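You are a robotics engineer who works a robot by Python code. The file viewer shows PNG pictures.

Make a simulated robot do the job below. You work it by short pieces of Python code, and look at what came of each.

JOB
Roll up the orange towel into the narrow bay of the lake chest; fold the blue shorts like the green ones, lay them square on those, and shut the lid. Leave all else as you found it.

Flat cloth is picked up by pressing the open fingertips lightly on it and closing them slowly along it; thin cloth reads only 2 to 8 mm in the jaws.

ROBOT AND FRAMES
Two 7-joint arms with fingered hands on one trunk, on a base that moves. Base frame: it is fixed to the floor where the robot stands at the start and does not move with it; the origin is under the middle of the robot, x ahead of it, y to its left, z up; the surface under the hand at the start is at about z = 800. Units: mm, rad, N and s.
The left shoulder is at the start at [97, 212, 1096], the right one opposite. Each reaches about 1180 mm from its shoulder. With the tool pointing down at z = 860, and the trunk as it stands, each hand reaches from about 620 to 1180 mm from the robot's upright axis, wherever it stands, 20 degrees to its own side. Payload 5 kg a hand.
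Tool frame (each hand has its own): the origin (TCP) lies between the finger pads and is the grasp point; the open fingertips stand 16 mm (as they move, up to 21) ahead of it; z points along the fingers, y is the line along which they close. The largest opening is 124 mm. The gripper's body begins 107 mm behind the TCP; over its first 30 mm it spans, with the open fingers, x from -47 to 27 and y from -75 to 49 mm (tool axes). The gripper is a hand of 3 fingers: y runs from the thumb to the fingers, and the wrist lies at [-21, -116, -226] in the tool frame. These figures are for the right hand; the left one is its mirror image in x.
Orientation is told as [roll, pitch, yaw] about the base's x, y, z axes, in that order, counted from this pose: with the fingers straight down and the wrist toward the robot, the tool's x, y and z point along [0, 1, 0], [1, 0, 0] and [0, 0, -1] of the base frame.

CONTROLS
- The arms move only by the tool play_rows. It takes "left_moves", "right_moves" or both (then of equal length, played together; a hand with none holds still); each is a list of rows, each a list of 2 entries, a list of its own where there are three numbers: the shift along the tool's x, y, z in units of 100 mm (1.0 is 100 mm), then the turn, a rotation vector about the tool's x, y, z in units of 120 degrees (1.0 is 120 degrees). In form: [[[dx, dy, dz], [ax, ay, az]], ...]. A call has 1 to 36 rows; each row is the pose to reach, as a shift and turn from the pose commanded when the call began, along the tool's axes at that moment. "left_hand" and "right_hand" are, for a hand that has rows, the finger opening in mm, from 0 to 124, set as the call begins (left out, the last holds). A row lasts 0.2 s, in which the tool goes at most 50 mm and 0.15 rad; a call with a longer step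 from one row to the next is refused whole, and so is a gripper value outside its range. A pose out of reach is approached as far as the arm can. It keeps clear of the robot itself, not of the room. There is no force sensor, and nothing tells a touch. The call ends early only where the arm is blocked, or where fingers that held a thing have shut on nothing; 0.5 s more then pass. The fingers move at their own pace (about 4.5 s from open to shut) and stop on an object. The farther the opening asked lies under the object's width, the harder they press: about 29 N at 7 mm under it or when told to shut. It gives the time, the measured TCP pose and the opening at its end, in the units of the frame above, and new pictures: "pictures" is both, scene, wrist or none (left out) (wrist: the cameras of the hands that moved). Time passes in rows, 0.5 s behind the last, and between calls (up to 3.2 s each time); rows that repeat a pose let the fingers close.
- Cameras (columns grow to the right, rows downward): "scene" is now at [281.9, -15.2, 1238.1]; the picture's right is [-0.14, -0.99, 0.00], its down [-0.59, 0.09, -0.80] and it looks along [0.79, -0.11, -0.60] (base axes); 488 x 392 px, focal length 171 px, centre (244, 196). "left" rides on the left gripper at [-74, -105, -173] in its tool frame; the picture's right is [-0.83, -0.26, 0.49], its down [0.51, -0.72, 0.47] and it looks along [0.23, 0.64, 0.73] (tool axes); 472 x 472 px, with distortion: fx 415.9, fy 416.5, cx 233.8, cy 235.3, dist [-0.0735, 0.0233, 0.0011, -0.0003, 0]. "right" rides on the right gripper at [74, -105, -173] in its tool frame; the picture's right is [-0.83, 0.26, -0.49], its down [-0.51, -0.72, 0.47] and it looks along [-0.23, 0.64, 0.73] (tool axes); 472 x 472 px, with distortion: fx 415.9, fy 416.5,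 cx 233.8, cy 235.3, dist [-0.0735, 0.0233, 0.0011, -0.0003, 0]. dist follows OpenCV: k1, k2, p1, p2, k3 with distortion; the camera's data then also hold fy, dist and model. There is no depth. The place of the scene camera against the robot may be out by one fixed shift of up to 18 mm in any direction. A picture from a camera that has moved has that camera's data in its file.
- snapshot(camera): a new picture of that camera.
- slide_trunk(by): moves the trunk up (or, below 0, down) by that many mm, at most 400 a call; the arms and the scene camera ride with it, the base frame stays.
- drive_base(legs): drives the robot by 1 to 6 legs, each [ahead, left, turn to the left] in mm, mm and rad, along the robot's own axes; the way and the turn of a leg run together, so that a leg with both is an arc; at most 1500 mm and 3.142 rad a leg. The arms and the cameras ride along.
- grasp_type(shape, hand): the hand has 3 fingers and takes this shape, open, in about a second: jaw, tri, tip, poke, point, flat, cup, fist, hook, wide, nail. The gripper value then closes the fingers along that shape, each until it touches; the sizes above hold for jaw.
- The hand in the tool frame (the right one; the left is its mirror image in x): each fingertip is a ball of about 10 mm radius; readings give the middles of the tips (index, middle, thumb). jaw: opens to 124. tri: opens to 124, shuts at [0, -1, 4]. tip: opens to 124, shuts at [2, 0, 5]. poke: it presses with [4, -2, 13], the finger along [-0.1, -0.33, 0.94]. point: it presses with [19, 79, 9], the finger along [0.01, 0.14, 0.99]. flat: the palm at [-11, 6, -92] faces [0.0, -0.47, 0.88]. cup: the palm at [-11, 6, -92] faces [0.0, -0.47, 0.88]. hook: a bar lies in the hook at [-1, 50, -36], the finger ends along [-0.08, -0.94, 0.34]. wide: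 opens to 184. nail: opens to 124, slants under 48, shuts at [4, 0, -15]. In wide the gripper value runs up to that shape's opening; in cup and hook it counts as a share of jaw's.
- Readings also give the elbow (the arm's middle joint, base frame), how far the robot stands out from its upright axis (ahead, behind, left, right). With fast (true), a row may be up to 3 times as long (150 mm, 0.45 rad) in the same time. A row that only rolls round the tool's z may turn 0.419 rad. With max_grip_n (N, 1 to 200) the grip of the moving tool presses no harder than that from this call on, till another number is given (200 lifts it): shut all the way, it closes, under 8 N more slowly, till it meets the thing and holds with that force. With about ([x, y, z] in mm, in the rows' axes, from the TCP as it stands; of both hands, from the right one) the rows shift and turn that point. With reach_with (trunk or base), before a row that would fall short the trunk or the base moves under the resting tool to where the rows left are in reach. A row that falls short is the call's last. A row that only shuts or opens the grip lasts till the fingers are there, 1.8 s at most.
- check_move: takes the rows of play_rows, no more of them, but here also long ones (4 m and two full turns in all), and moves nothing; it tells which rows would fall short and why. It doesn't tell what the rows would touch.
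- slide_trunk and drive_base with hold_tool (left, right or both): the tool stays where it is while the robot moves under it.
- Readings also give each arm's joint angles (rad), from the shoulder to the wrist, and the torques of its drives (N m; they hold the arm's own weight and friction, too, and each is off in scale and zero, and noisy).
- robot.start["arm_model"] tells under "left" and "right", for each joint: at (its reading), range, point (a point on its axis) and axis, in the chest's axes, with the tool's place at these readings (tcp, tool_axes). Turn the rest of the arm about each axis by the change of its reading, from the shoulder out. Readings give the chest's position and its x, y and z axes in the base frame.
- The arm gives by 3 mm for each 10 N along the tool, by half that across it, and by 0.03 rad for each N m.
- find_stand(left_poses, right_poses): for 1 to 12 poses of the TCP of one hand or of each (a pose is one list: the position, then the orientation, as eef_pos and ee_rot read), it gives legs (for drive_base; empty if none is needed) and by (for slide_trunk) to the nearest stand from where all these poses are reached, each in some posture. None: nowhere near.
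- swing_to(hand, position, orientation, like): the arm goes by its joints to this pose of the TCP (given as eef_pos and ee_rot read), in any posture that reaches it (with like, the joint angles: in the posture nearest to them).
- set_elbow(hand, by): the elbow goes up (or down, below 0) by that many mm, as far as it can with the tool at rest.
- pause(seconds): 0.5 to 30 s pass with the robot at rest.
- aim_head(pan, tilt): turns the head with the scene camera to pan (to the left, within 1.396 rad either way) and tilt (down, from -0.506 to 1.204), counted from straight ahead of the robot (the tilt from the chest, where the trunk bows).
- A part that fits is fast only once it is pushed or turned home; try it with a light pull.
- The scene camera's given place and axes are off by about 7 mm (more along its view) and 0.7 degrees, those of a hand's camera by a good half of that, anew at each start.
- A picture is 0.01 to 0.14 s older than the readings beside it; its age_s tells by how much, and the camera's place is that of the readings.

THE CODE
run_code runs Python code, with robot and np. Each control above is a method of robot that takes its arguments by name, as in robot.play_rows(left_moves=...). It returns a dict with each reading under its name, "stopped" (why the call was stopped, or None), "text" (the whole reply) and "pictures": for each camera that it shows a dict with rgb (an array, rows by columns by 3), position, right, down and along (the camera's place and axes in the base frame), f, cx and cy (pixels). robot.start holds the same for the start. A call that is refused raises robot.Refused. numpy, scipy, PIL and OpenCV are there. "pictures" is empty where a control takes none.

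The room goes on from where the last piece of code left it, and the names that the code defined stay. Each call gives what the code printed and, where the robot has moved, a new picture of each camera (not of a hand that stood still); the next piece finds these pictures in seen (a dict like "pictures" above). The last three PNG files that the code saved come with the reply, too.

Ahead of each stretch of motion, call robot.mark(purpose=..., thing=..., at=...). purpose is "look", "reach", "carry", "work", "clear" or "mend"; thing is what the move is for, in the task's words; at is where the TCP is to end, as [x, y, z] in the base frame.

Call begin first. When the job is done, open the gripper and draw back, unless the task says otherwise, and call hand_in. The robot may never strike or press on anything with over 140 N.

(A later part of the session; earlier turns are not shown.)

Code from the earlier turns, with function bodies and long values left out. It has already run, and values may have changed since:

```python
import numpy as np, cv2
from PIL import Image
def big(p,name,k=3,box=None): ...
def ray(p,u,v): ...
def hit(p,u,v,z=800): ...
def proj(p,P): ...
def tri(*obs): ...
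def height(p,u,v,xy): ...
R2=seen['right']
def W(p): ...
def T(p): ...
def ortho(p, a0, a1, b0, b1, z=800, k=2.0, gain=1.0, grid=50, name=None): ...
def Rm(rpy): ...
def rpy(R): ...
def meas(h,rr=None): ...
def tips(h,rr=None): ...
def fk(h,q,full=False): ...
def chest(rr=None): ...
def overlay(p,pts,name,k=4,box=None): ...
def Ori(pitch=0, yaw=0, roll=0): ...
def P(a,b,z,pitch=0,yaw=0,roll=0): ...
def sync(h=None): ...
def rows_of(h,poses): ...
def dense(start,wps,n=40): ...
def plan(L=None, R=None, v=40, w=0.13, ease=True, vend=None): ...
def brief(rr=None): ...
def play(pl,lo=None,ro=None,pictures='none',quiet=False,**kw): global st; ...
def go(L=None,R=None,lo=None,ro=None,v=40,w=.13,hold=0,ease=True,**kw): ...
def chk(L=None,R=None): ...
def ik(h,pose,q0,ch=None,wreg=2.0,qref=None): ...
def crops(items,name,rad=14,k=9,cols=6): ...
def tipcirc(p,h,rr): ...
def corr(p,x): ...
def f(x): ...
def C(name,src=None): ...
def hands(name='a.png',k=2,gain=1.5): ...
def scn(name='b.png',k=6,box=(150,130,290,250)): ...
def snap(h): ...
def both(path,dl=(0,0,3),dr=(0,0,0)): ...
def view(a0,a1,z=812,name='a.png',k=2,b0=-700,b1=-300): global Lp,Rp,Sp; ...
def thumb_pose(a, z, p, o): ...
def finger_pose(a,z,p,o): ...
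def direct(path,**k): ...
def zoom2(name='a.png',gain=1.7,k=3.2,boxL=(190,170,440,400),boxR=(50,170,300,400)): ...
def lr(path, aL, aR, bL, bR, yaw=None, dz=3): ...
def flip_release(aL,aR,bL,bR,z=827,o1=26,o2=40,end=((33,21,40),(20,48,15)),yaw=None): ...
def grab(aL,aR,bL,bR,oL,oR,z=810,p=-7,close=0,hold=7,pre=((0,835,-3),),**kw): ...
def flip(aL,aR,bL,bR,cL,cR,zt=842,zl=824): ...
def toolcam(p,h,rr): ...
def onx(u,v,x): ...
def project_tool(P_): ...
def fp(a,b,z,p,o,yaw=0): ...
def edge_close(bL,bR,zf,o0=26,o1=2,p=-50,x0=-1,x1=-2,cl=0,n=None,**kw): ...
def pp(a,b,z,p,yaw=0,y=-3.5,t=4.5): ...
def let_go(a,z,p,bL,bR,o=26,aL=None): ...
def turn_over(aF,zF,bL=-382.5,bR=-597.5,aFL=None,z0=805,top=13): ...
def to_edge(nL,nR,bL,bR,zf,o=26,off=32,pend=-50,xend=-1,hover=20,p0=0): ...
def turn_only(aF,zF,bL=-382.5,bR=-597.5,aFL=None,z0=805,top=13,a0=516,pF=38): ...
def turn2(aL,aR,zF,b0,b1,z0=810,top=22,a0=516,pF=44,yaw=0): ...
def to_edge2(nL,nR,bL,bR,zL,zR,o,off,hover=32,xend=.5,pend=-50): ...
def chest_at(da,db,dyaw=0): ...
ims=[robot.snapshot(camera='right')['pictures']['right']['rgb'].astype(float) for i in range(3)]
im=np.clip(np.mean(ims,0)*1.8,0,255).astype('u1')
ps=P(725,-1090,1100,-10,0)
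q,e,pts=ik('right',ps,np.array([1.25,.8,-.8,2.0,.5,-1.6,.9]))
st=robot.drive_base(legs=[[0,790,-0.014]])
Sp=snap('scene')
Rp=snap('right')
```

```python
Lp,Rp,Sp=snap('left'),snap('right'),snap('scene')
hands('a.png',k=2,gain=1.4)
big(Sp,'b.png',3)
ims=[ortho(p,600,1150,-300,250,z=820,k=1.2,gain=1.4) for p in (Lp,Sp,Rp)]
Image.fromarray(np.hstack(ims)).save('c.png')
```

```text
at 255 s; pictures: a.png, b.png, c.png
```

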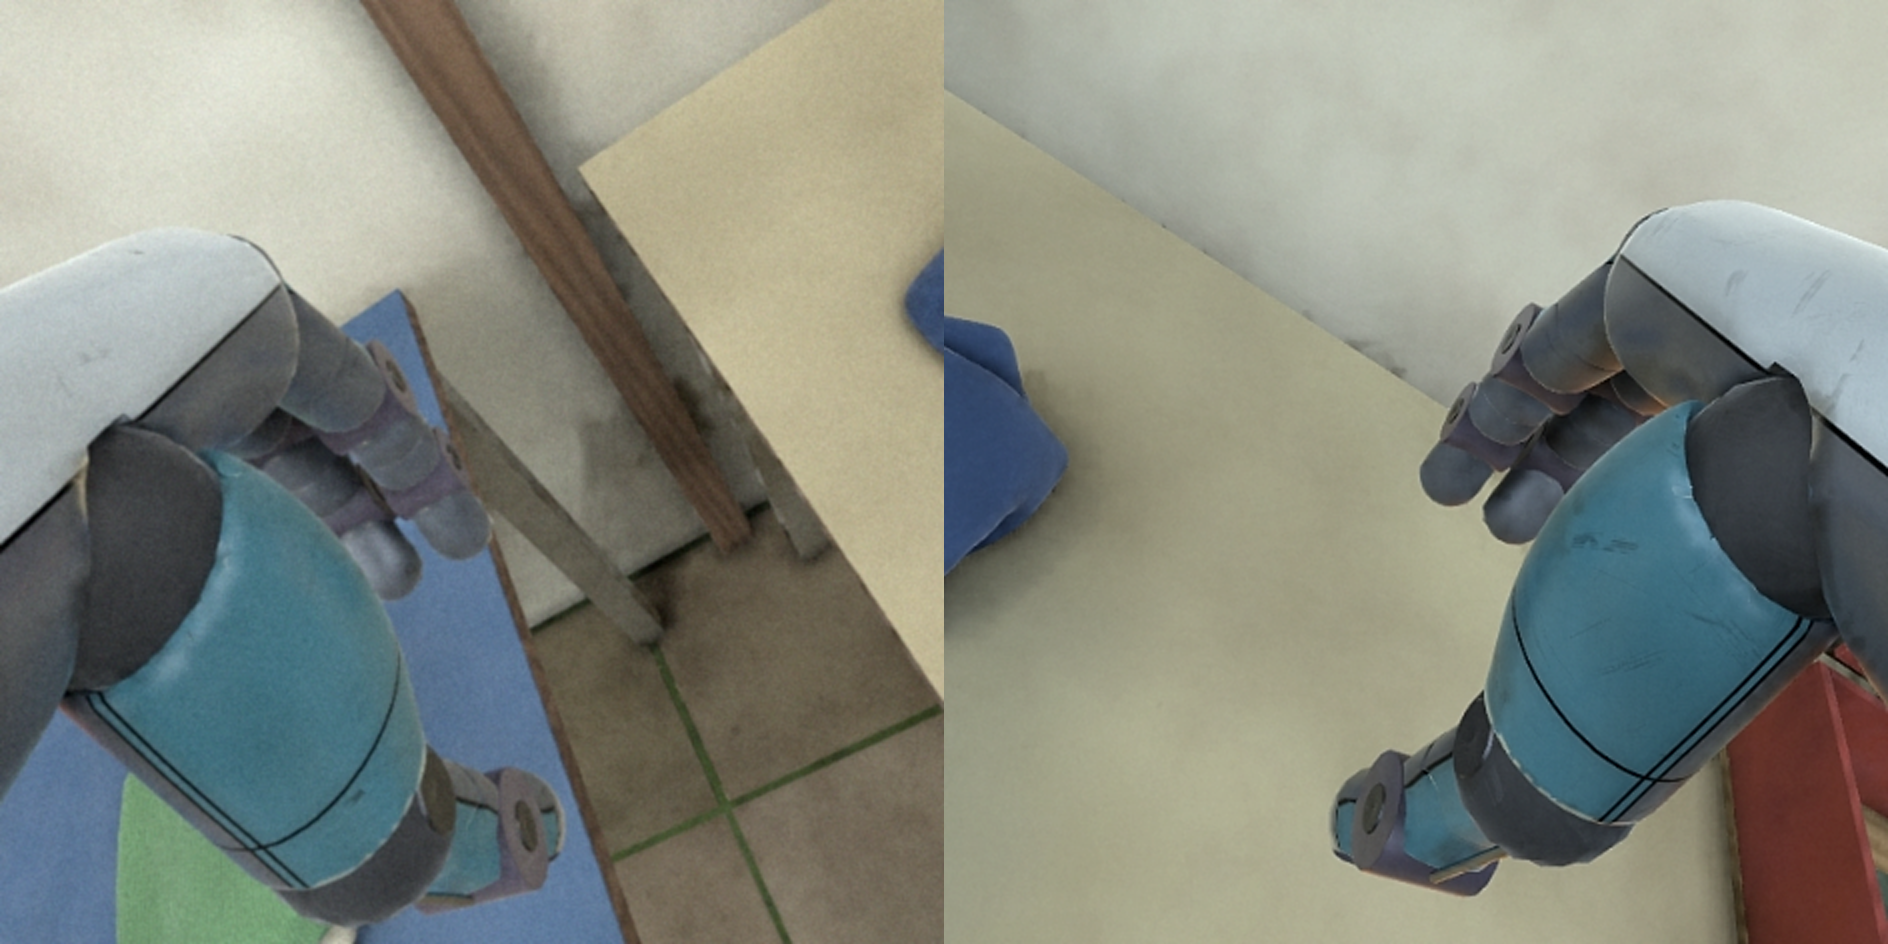

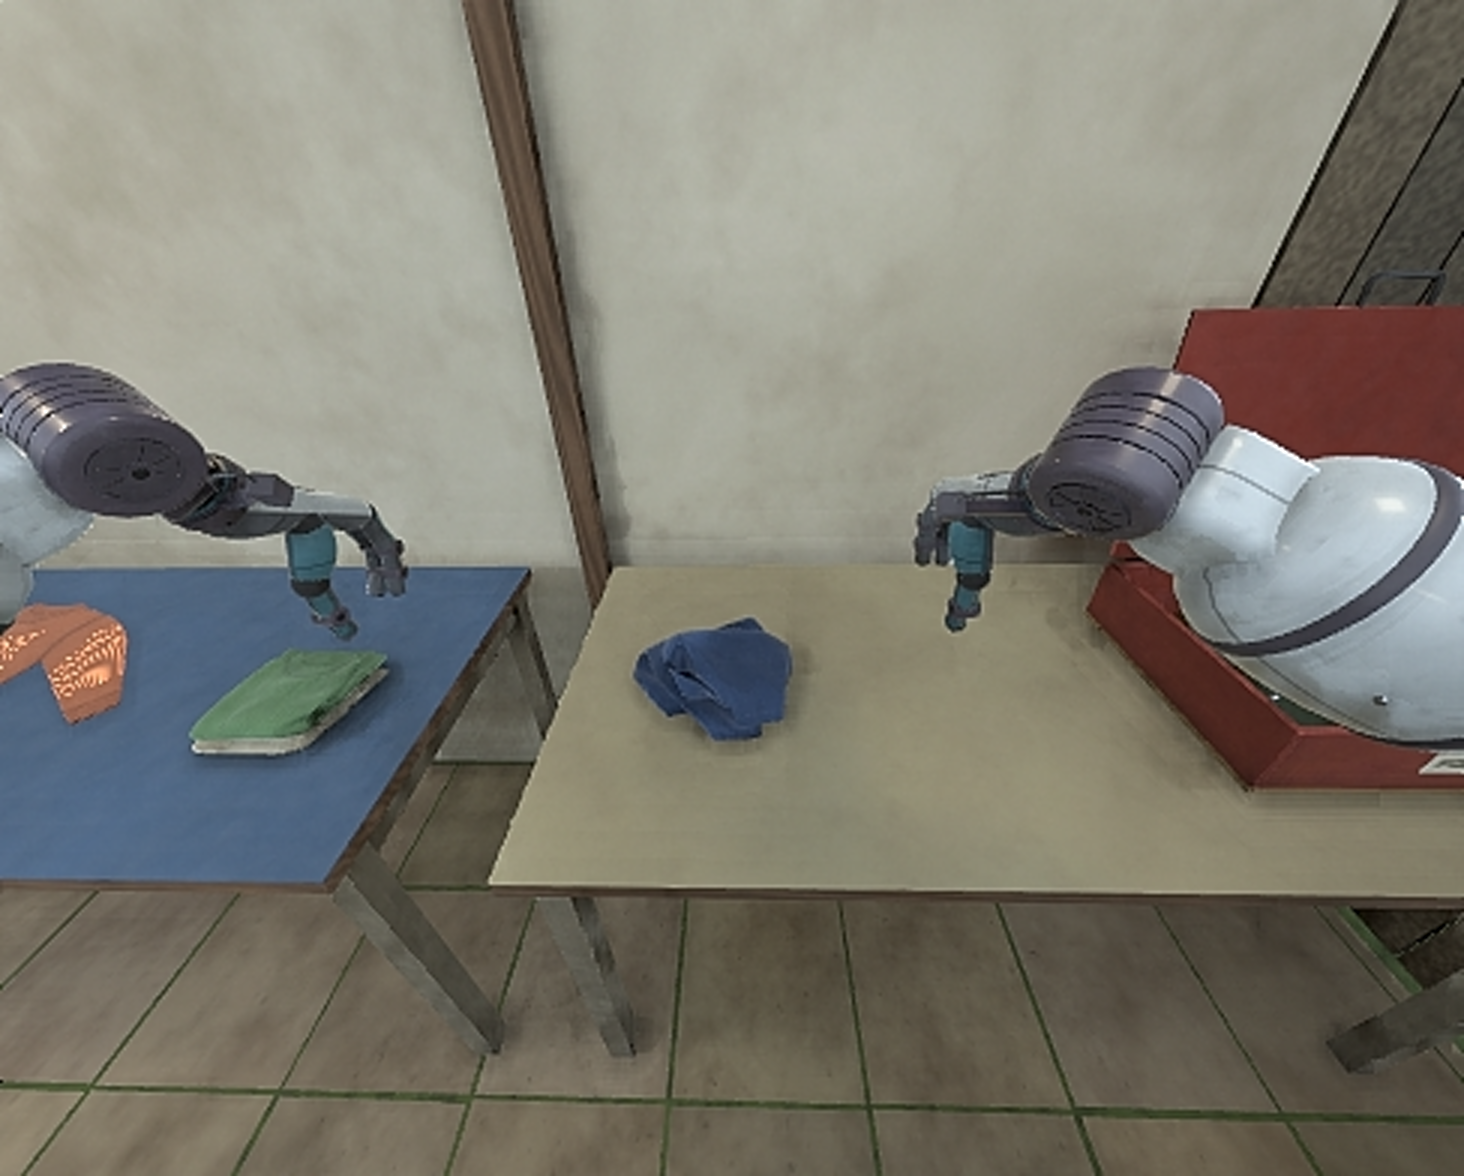

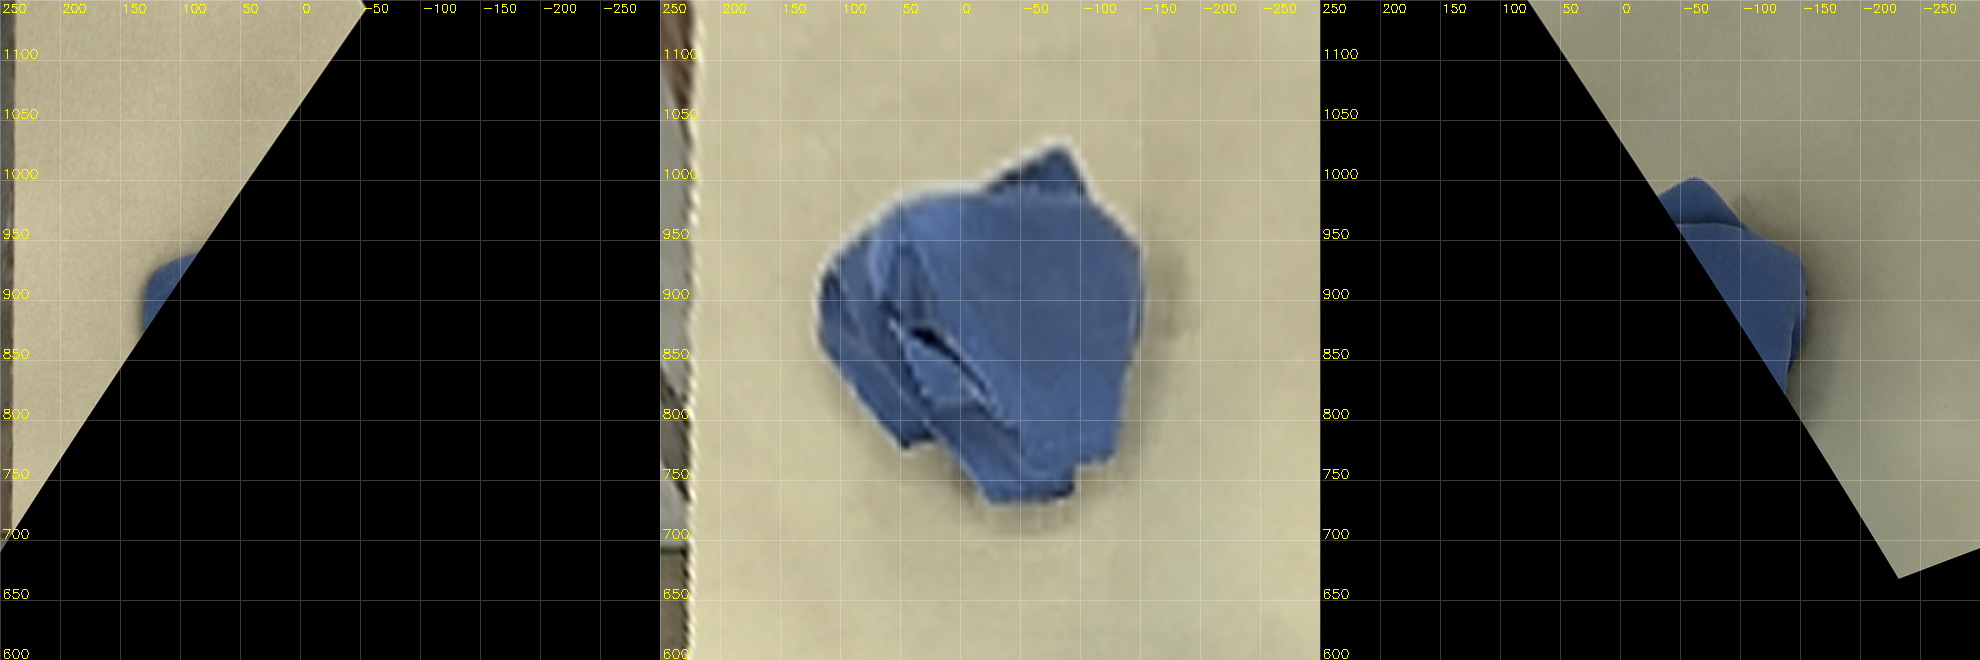

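```python
robot.mark(purpose='reach',thing='blue shorts',at=W([735,-130,965]).tolist())
go(L=[P(735,110,965,0)],R=[P(735,-130,965,0)],lo=50,ro=50)
Lp,Rp,Sp=snap('left'),snap('right'),snap('scene')
hands('a.png',k=2,gain=1.5)
ims=[ortho(p,680,1080,-200,180,z=825,k=2.4,gain=1.7) for p in (Lp,Rp)]
Image.fromarray(np.hstack(ims)).save('c.png')
```

```text
t 257.4 stopped None
left [734.9 110.4 965. ] rpy [-0.1  0.   0.1] err [-0.1  0.4  0. ] open 49.4 q [1.349, 0.819, -0.953, 2.023, 0.693, -1.48, 0.956] tq [34.78, 8.55, 17.19, 5.21] elb [ 362.  476. 1081.] tips [[-8.2, 33.6, 5.9], [15.8, 33.9, 5.3], [-0.4, -36.5, 2.8]]
right [ 736.1 -131.3  965.1] rpy [ 0.   0.1 -0.2] err [ 1.1 -1.3  0.1] open 50.2 q [1.375, 0.614, -0.997, 1.993, 0.583, -1.628, 1.056] tq [39.44, 4.69, 17.23, 5.03] elb [ 428. -528. 1053.] tips [[7.6, 33.6, 4.6], [-14.4, 34.8, 5.3], [-0.2, -35.9, 4.2]]
at 257 s; pictures: scene, right, left, a.png, c.png
```

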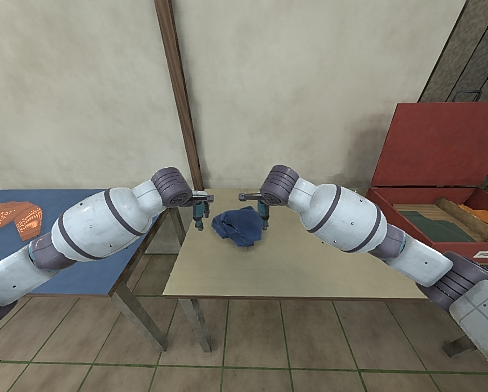

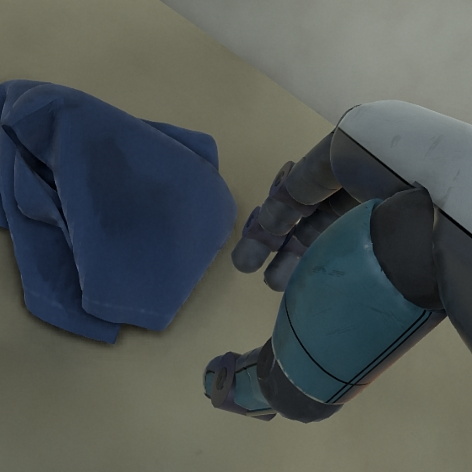

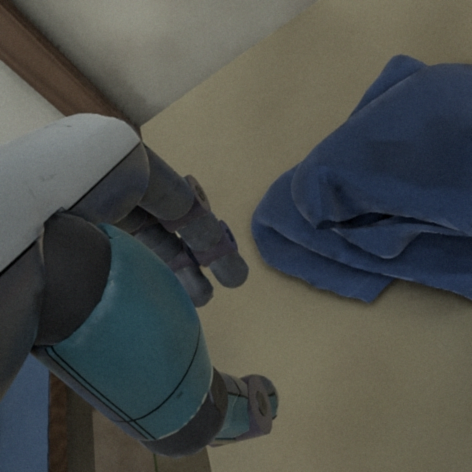

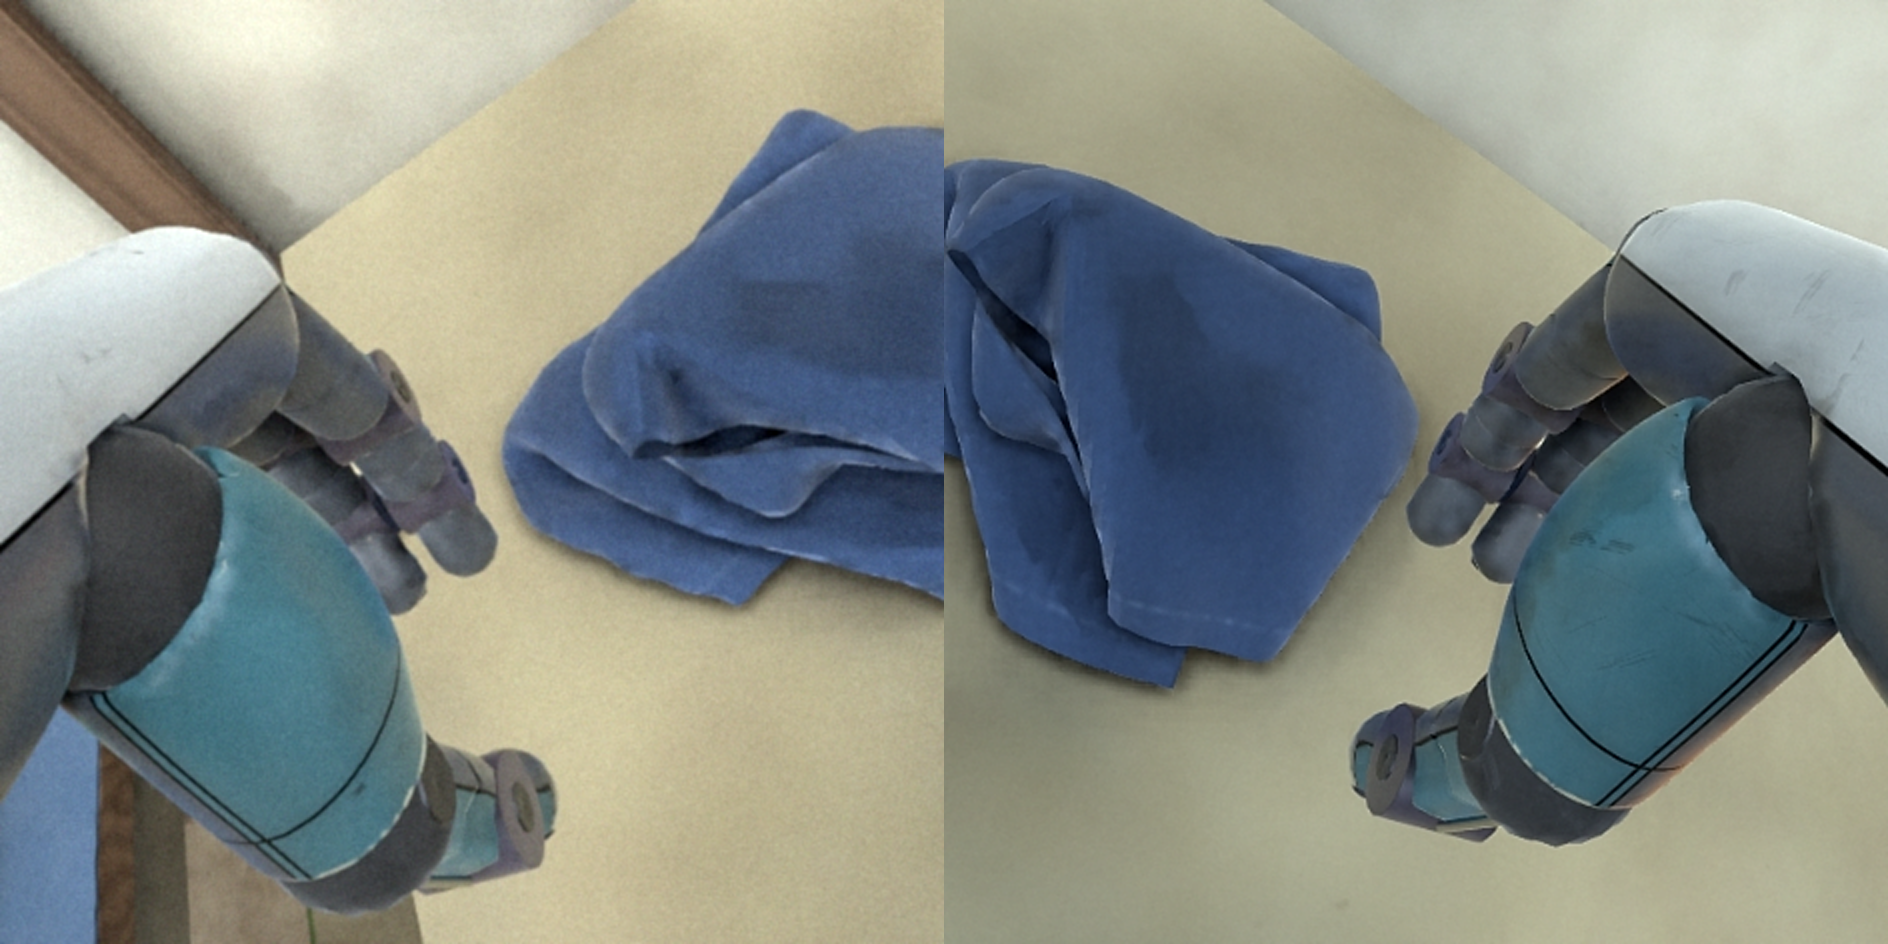

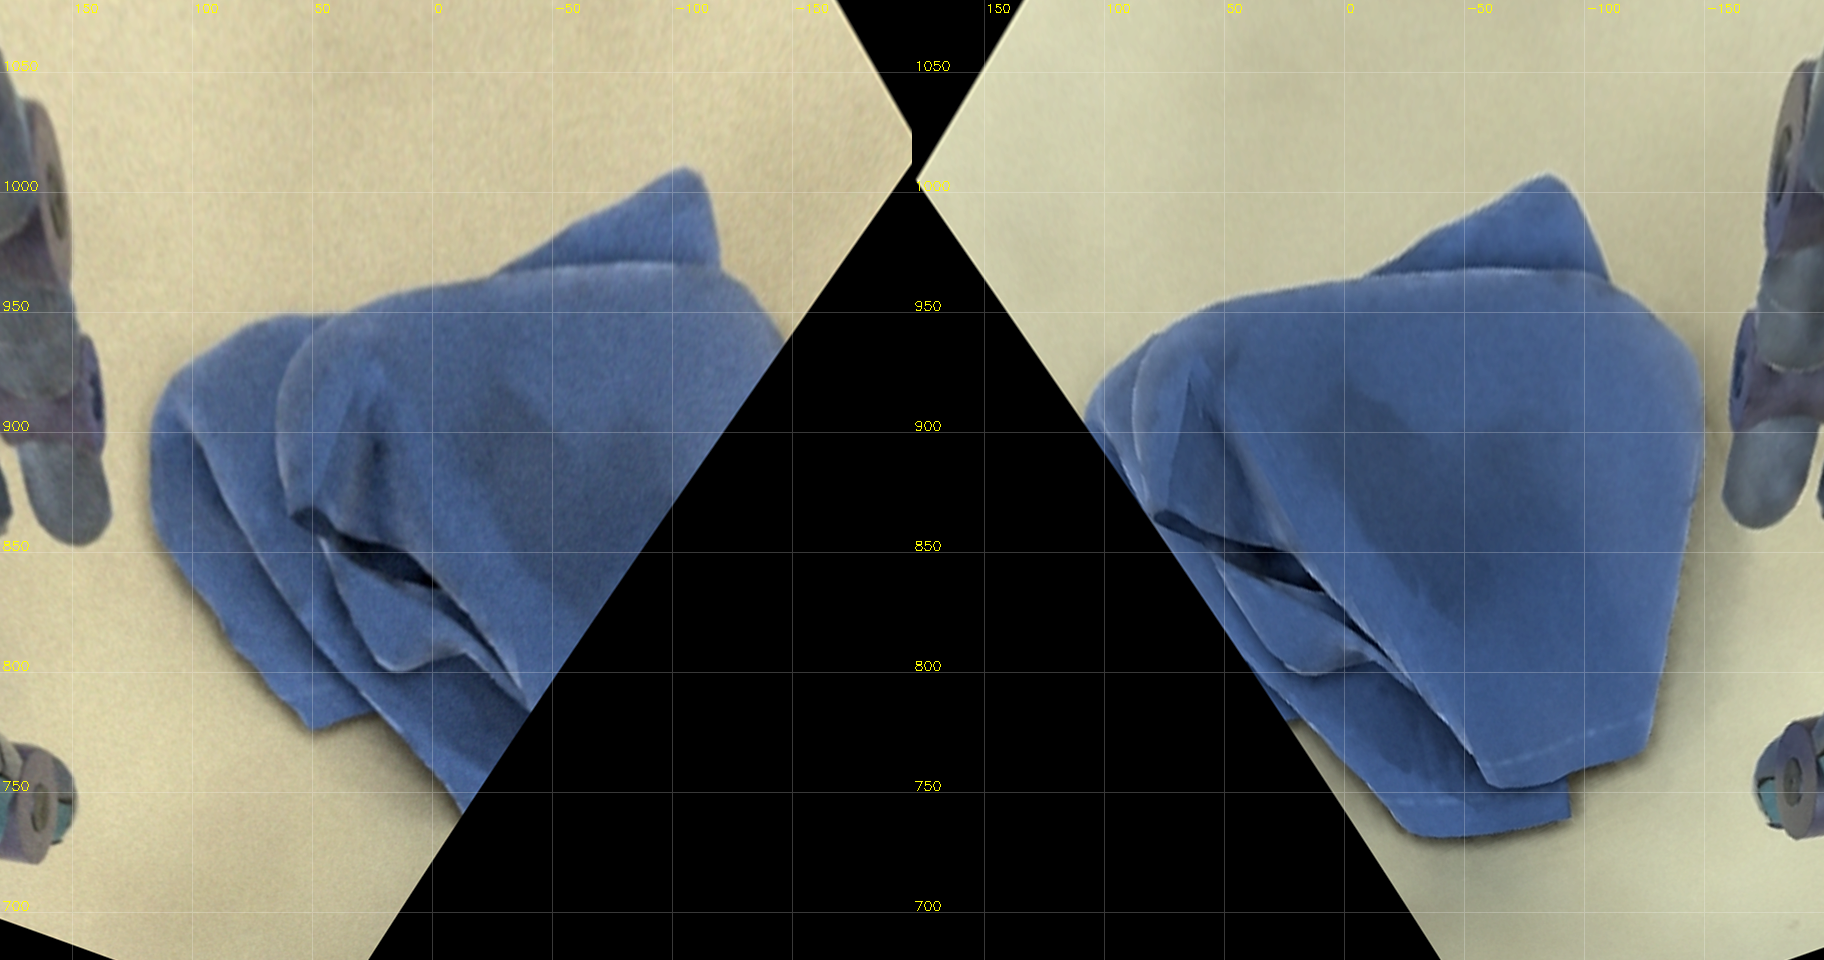

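```python
def avg(h,n=8):
    ps=[snap(h) for _ in range(n)]
    p=dict(ps[0]); p['rgbf']=np.mean([q['rgb'].astype(float) for q in ps],0); p['rgb']=np.clip(p['rgbf']+.5,0,255).astype('u1'); return p
def enh(p,box,k=5,lo=15,hi=130,name=None):
    im=p.get('rgbf',p['rgb'].astype(float))[box[1]:box[3],box[0]:box[2]]
    im=cv2.resize(im.astype('f4'),None,fx=k,fy=k,interpolation=cv2.INTER_CUBIC)
    im=np.clip((im-lo)/(hi-lo)*255,0,255).astype('u1')
    if name: Image.fromarray(im).save(name)
    return im
La,Ra=avg('left'),avg('right')
print(np.abs(La['rgb'].astype(int)-Lp['rgb']).mean())
enh(La,(240,40,472,320),5,10,120,'a.png'); enh(Ra,(0,60,250,360),5,10,120,'b.png')
```

```text
1.6541298597146414
at 257 s; pictures: a.png, b.png
```

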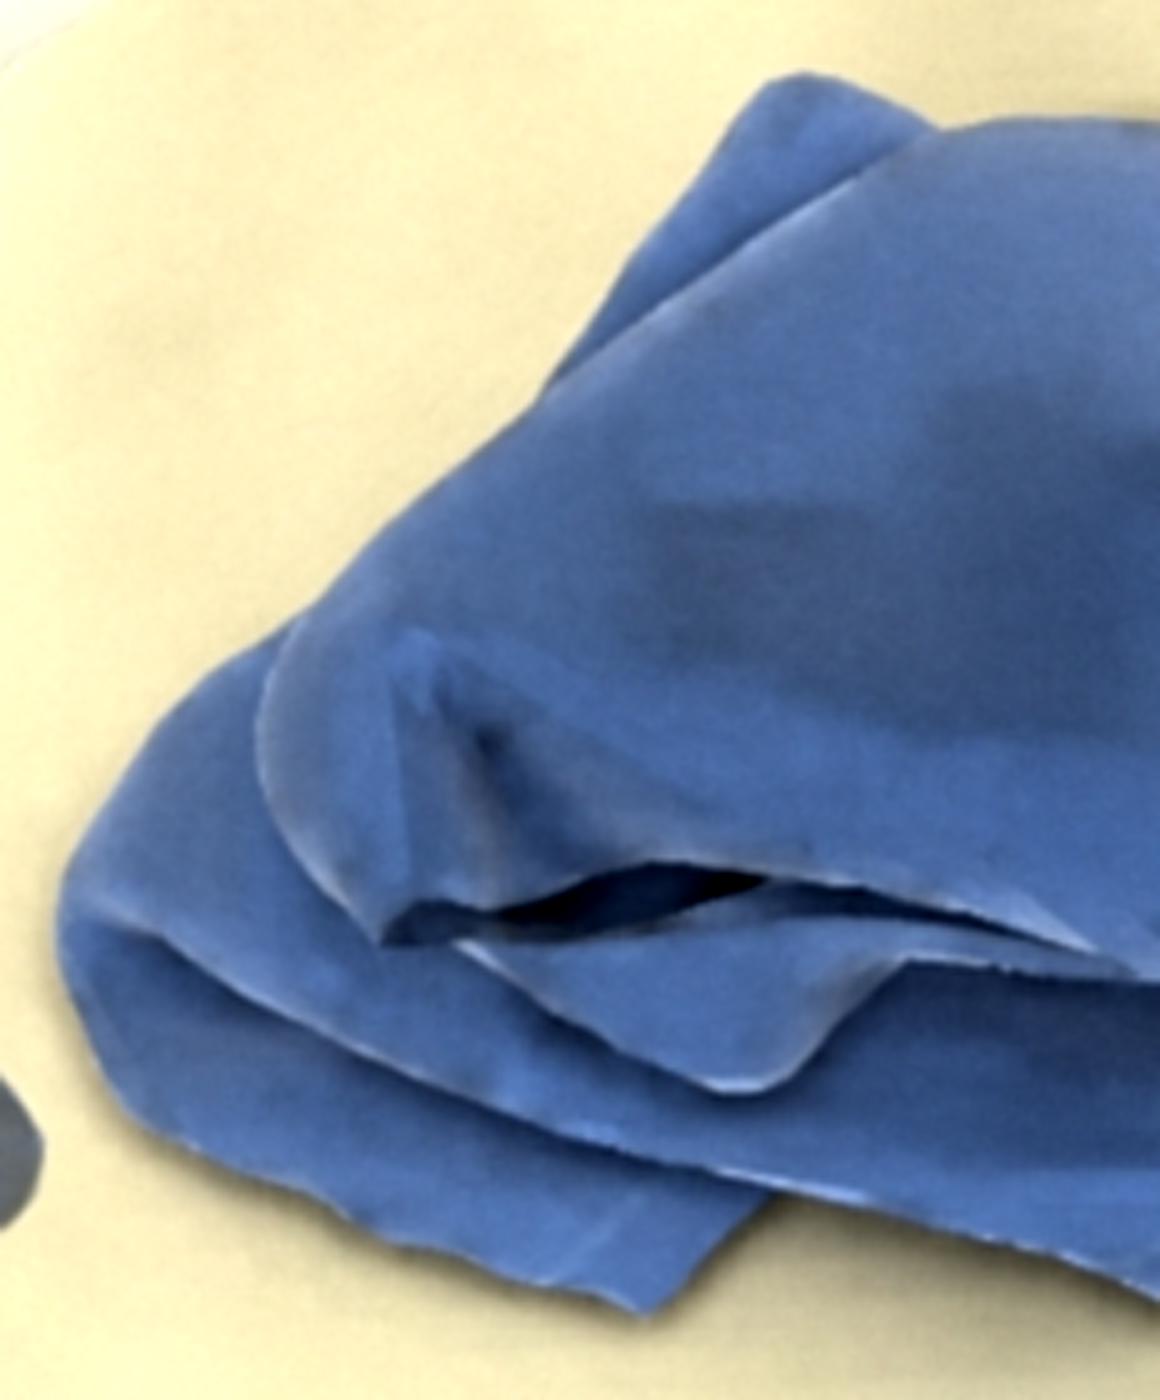

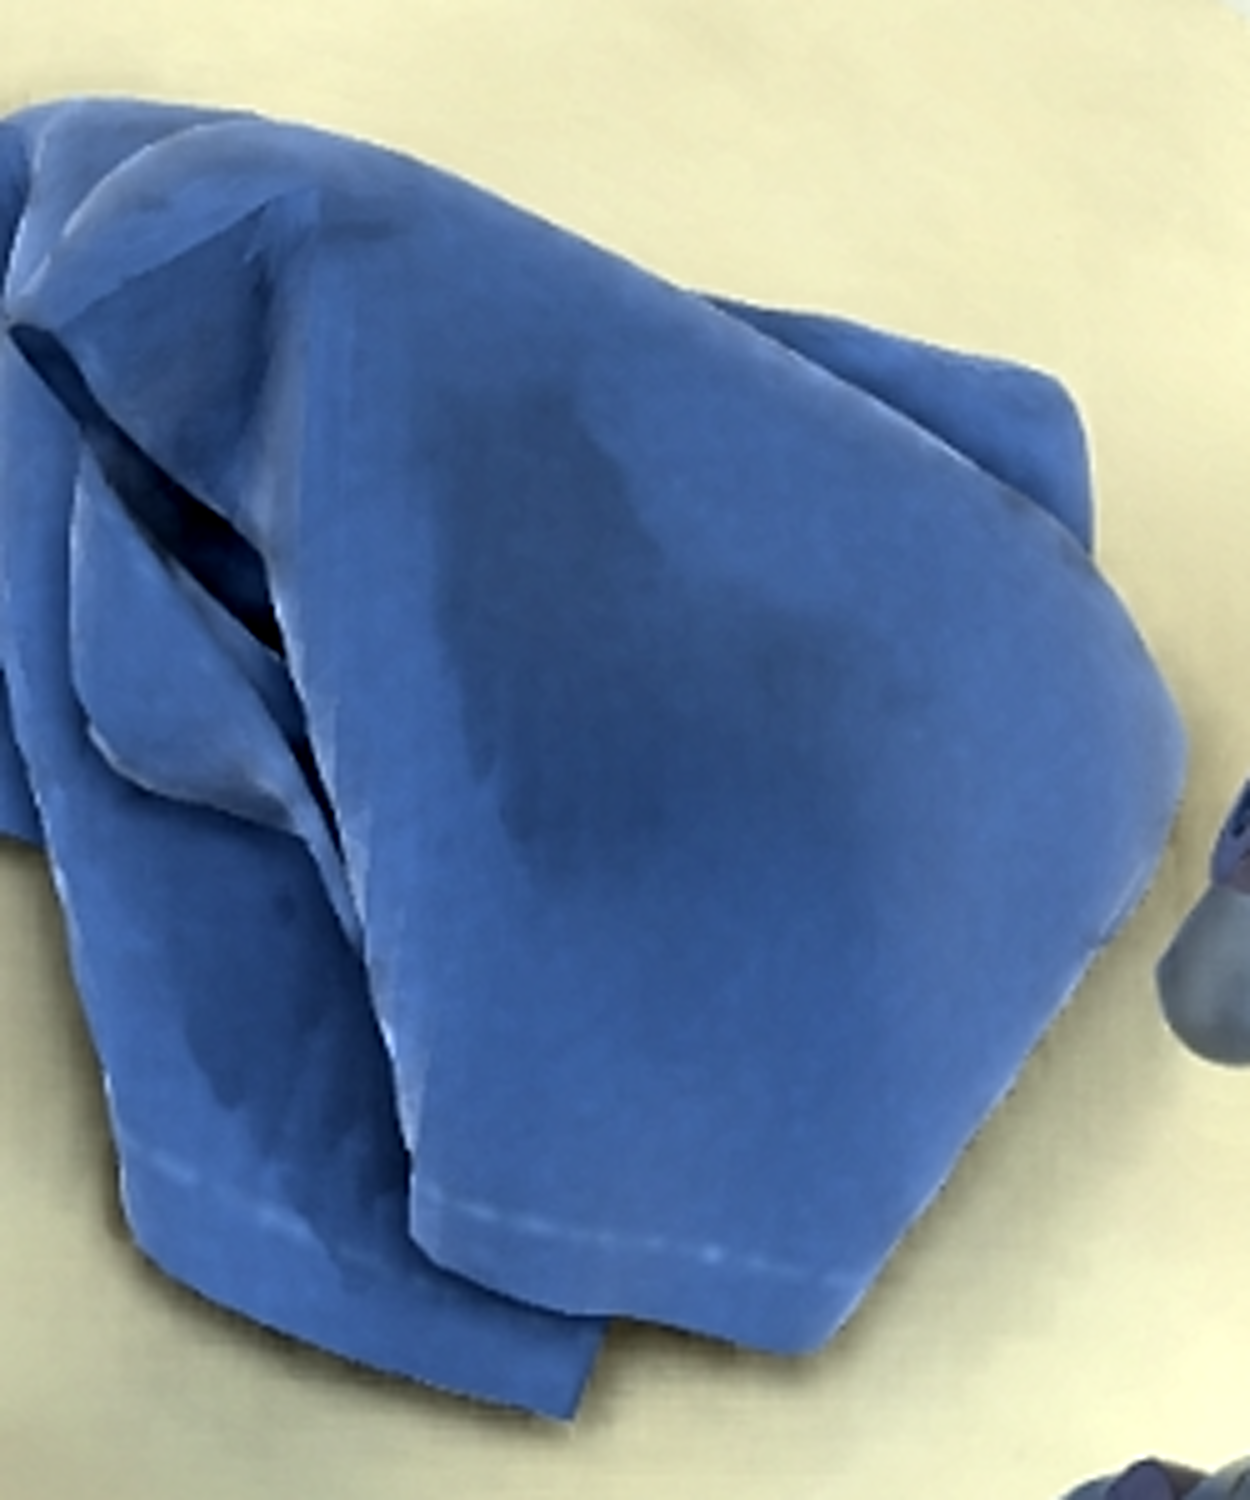

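```python
for nm,(u,v) in dict(C1=(815,1352),hemmid=(600,1315),fold=(425,1255),side1=(950,1170),side2=(1100,945),C2=(572,1420),C2b=(605,1322)).items():
    print(nm,[T(hit(Ra,u/5-.4,v/5+60-.4,z)).round().tolist() for z in (802,812,825)])
print('tri far',[T(tri((La,240+800/5,40+72/5),(Ra,1060/5,60+378/5))[0])],tri((La,240+800/5,40+72/5),(Ra,1060/5,60+378/5))[1])
print('tri v1',[T(tri((La,240+385/5,40+942/5),(Ra,10/5,60+325/5))[0])])
print('tri v2',[T(tri((La,240+905/5,40+960/5),(Ra,300/5,60+835/5))[0])])
print('tri v3',[T(tri((La,240+425/5,40+635/5),(Ra,300/5,60+190/5))[0])])
print('C3',T(hit(La,240+648/5,40+1315/5,802)))
Sa=avg('scene',12); enh(Sa,(200,195,280,255),14,10,170,'a.png')
big(R2,'b.png',2) if isinstance(R2,dict) else None
```

```text
C1 [[778.0, -130.0, 802.0], [774.0, -128.0, 812.0], [768.0, -125.0, 825.0]]
hemmid [[766.0, -94.0, 802.0], [762.0, -93.0, 812.0], [756.0, -91.0, 825.0]]
fold [[761.0, -64.0, 802.0], [757.0, -64.0, 812.0], [752.0, -63.0, 825.0]]
side1 [[824.0, -140.0, 802.0], [818.0, -138.0, 812.0], [810.0, -135.0, 825.0]]
side2 [[889.0, -152.0, 802.0], [881.0, -149.0, 812.0], [871.0, -145.0, 825.0]]
C2 [[748.0, -97.0, 802.0], [744.0, -96.0, 812.0], [740.0, -95.0, 825.0]]
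C2b [[765.0, -95.0, 802.0], [761.0, -94.0, 812.0], [756.0, -93.0, 825.0]]
tri far [array([930.47, -81.05, 888.5 ])] [0.1, 0.1]
tri v1 [array([821.63,  54.42, 881.4 ])]
tri v2 [array([804.04, -12.75, 828.6 ])]
tri v3 [array([839.22,  26.26, 917.  ])]
C3 [785.56  51.12 802.  ]
at 257 s; pictures: a.png, b.png
```

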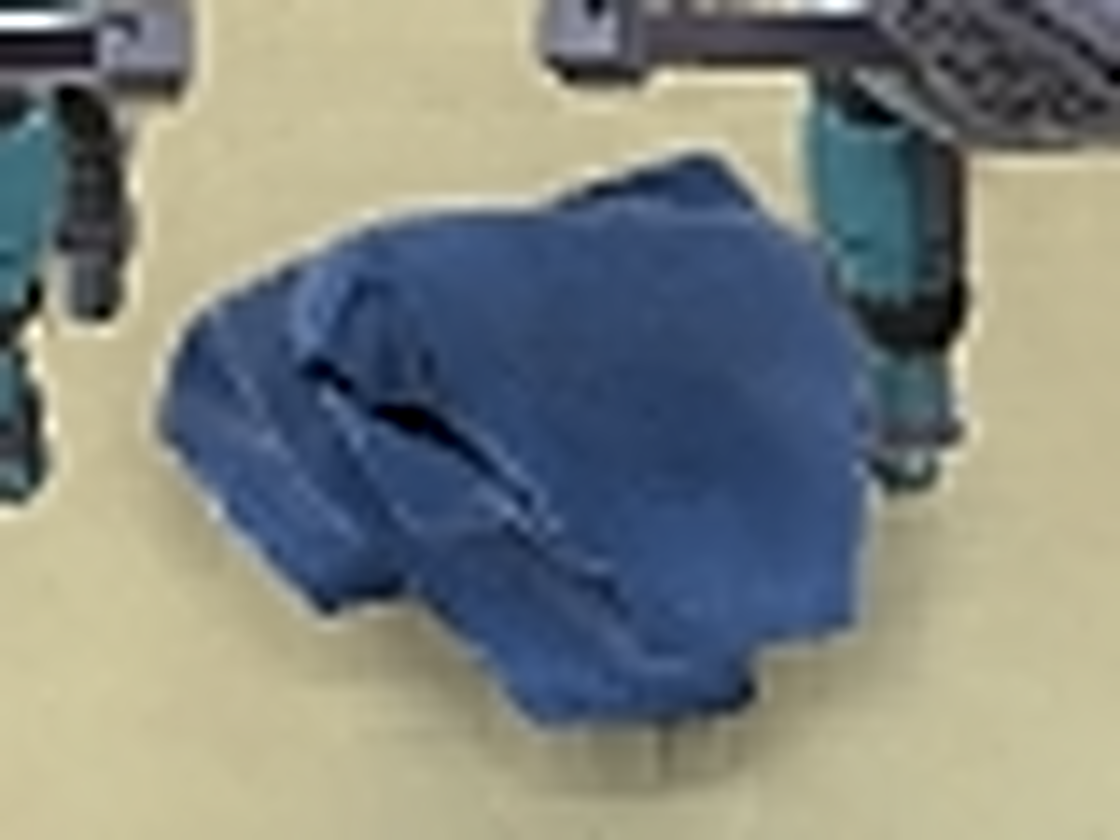

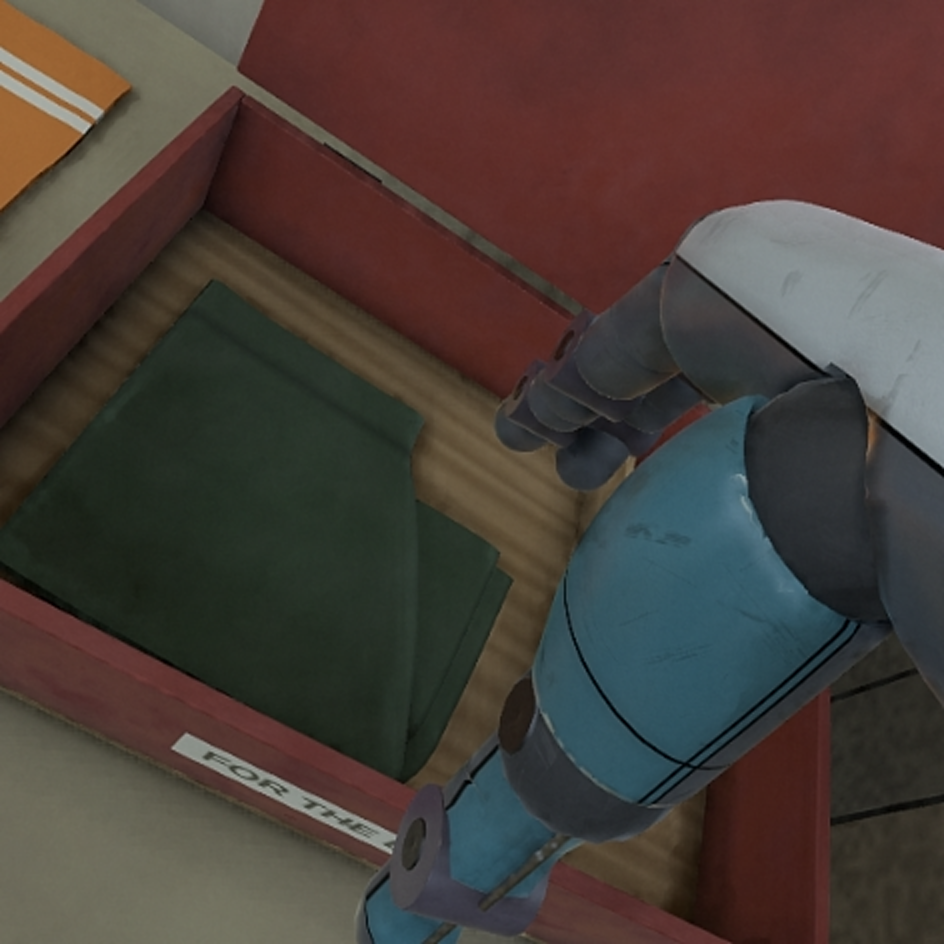

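```python
def S_(u,v): return (Sa,200+(u+.5)/14-.5,195+(v+.5)/14-.5)
def L_(u,v): return (La,240+(u+.5)/5-.5,40+(v+.5)/5-.5)
def R_(u,v): return (Ra,(u+.5)/5-.5,60+(v+.5)/5-.5)
print(T(np.array(Sa['position'])),T(np.array(La['position'])),T(np.array(Ra['position'])))
for nm,obs in dict(v1=[S_(303,368),L_(385,942),R_(10,325)],v1b=[S_(303,368),R_(10,325)],far=[S_(705,152),L_(800,72),R_(1060,378)],C1=[S_(858,628),R_(815,1352)],C2=[S_(752,705),R_(572,1420)],C3=[S_(328,615),L_(648,1315)],f2=[S_(535,722),R_(135,1240)],v4=[S_(425,530),L_(740,1092),R_(110,760)]).items():
    X,e=tri(*obs); print(nm,T(X).round(),e)
# plane sweep between the hand cameras
ims=[]
for z in (805,830,860,890):
    a=ortho(La,700,1020,-170,130,z=z,k=1.5,gain=2,grid=0);b=ortho(Ra,700,1020,-170,130,z=z,k=1.5,gain=2,grid=0)
    m=np.stack([a[...,2],b[...,2],b[...,2]],-1); ims.append(m)
Image.fromarray(np.hstack(ims)).save('a.png')
```

```text
[ 232.4   -67.06 1424.39] [ 632.24   38.87 1139.35] [ 624.42  -58.35 1138.88]
v1 [817.  53. 889.] [1.8, 1.5, 1.7]
v1b [812.  50. 895.] [1.1, 1.1]
far [932. -81. 889.] [2.4, 0.9, 1.5]
C1 [ 773. -129.  816.] [1.4, 1.4]
C2 [743. -95. 814.] [1.0, 1.0]
C3 [783.  49. 811.] [2.4, 2.4]
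f2 [738. -25. 812.] [0.3, 0.3]
v4 [797.  17. 834.] [4.0, 3.5, 2.1]
at 257 s; pictures: a.png
```

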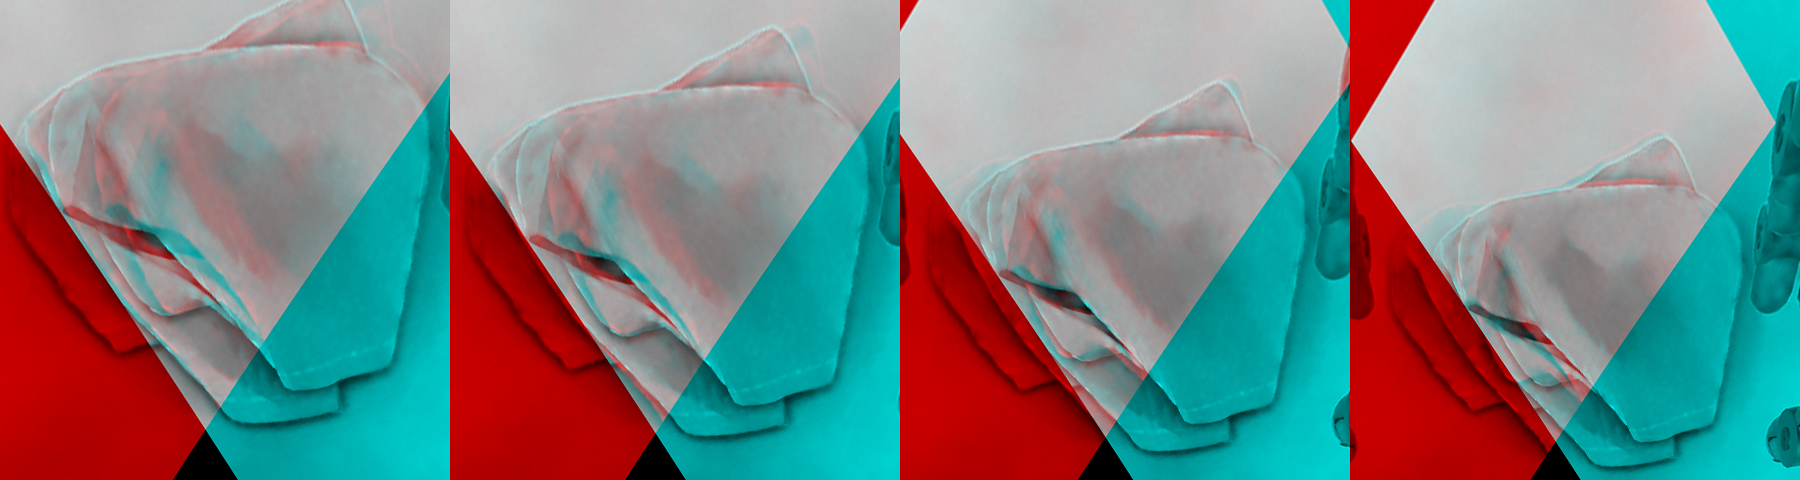

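```python
robot.mark(purpose='reach',thing='blue shorts (top hem corner)',at=W([783,-115,809]).tolist())
go(R=[P(778,-116,890),P(783,-115,835),P(783,-115,809)],ro=60,v=[35,20,10],hold=1)
Ra=avg('right',4); La=avg('left',4)
Image.fromarray(np.hstack([enh(La,(0,0,472,472),2,5,140),enh(Ra,(0,0,472,472),2,5,140)])).save('a.png')
```

```text
t 259.6 stopped None
left [733.5 110.4 965.4] rpy [-0.1 -0.1  0.1] err [-1.5  0.4  0.4] open 49.4 q [1.344, 0.819, -0.955, 2.019, 0.691, -1.477, 0.956] tq [34.64, 7.78, 17.44, 5.2] elb [ 361.  476. 1082.] tips [[-8.2, 33.6, 5.9], [15.8, 33.9, 5.3], [-0.4, -36.5, 2.8]]
right [ 784.7 -116.5  816.2] rpy [ 0.3 -1.  -0.2] err [ 1.7 -1.5  7.2] open 59.4 q [1.255, 0.546, -1.093, 1.744, 0.407, -1.349, 1.049] tq [29.98, 4.68, 10.28, 4.11] elb [ 409. -498. 1002.] tips [[8.7, 39.1, 5.0], [-15.4, 38.8, 5.4], [0.4, -41.2, 4.1]]
at 260 s; pictures: scene, right, a.png
```

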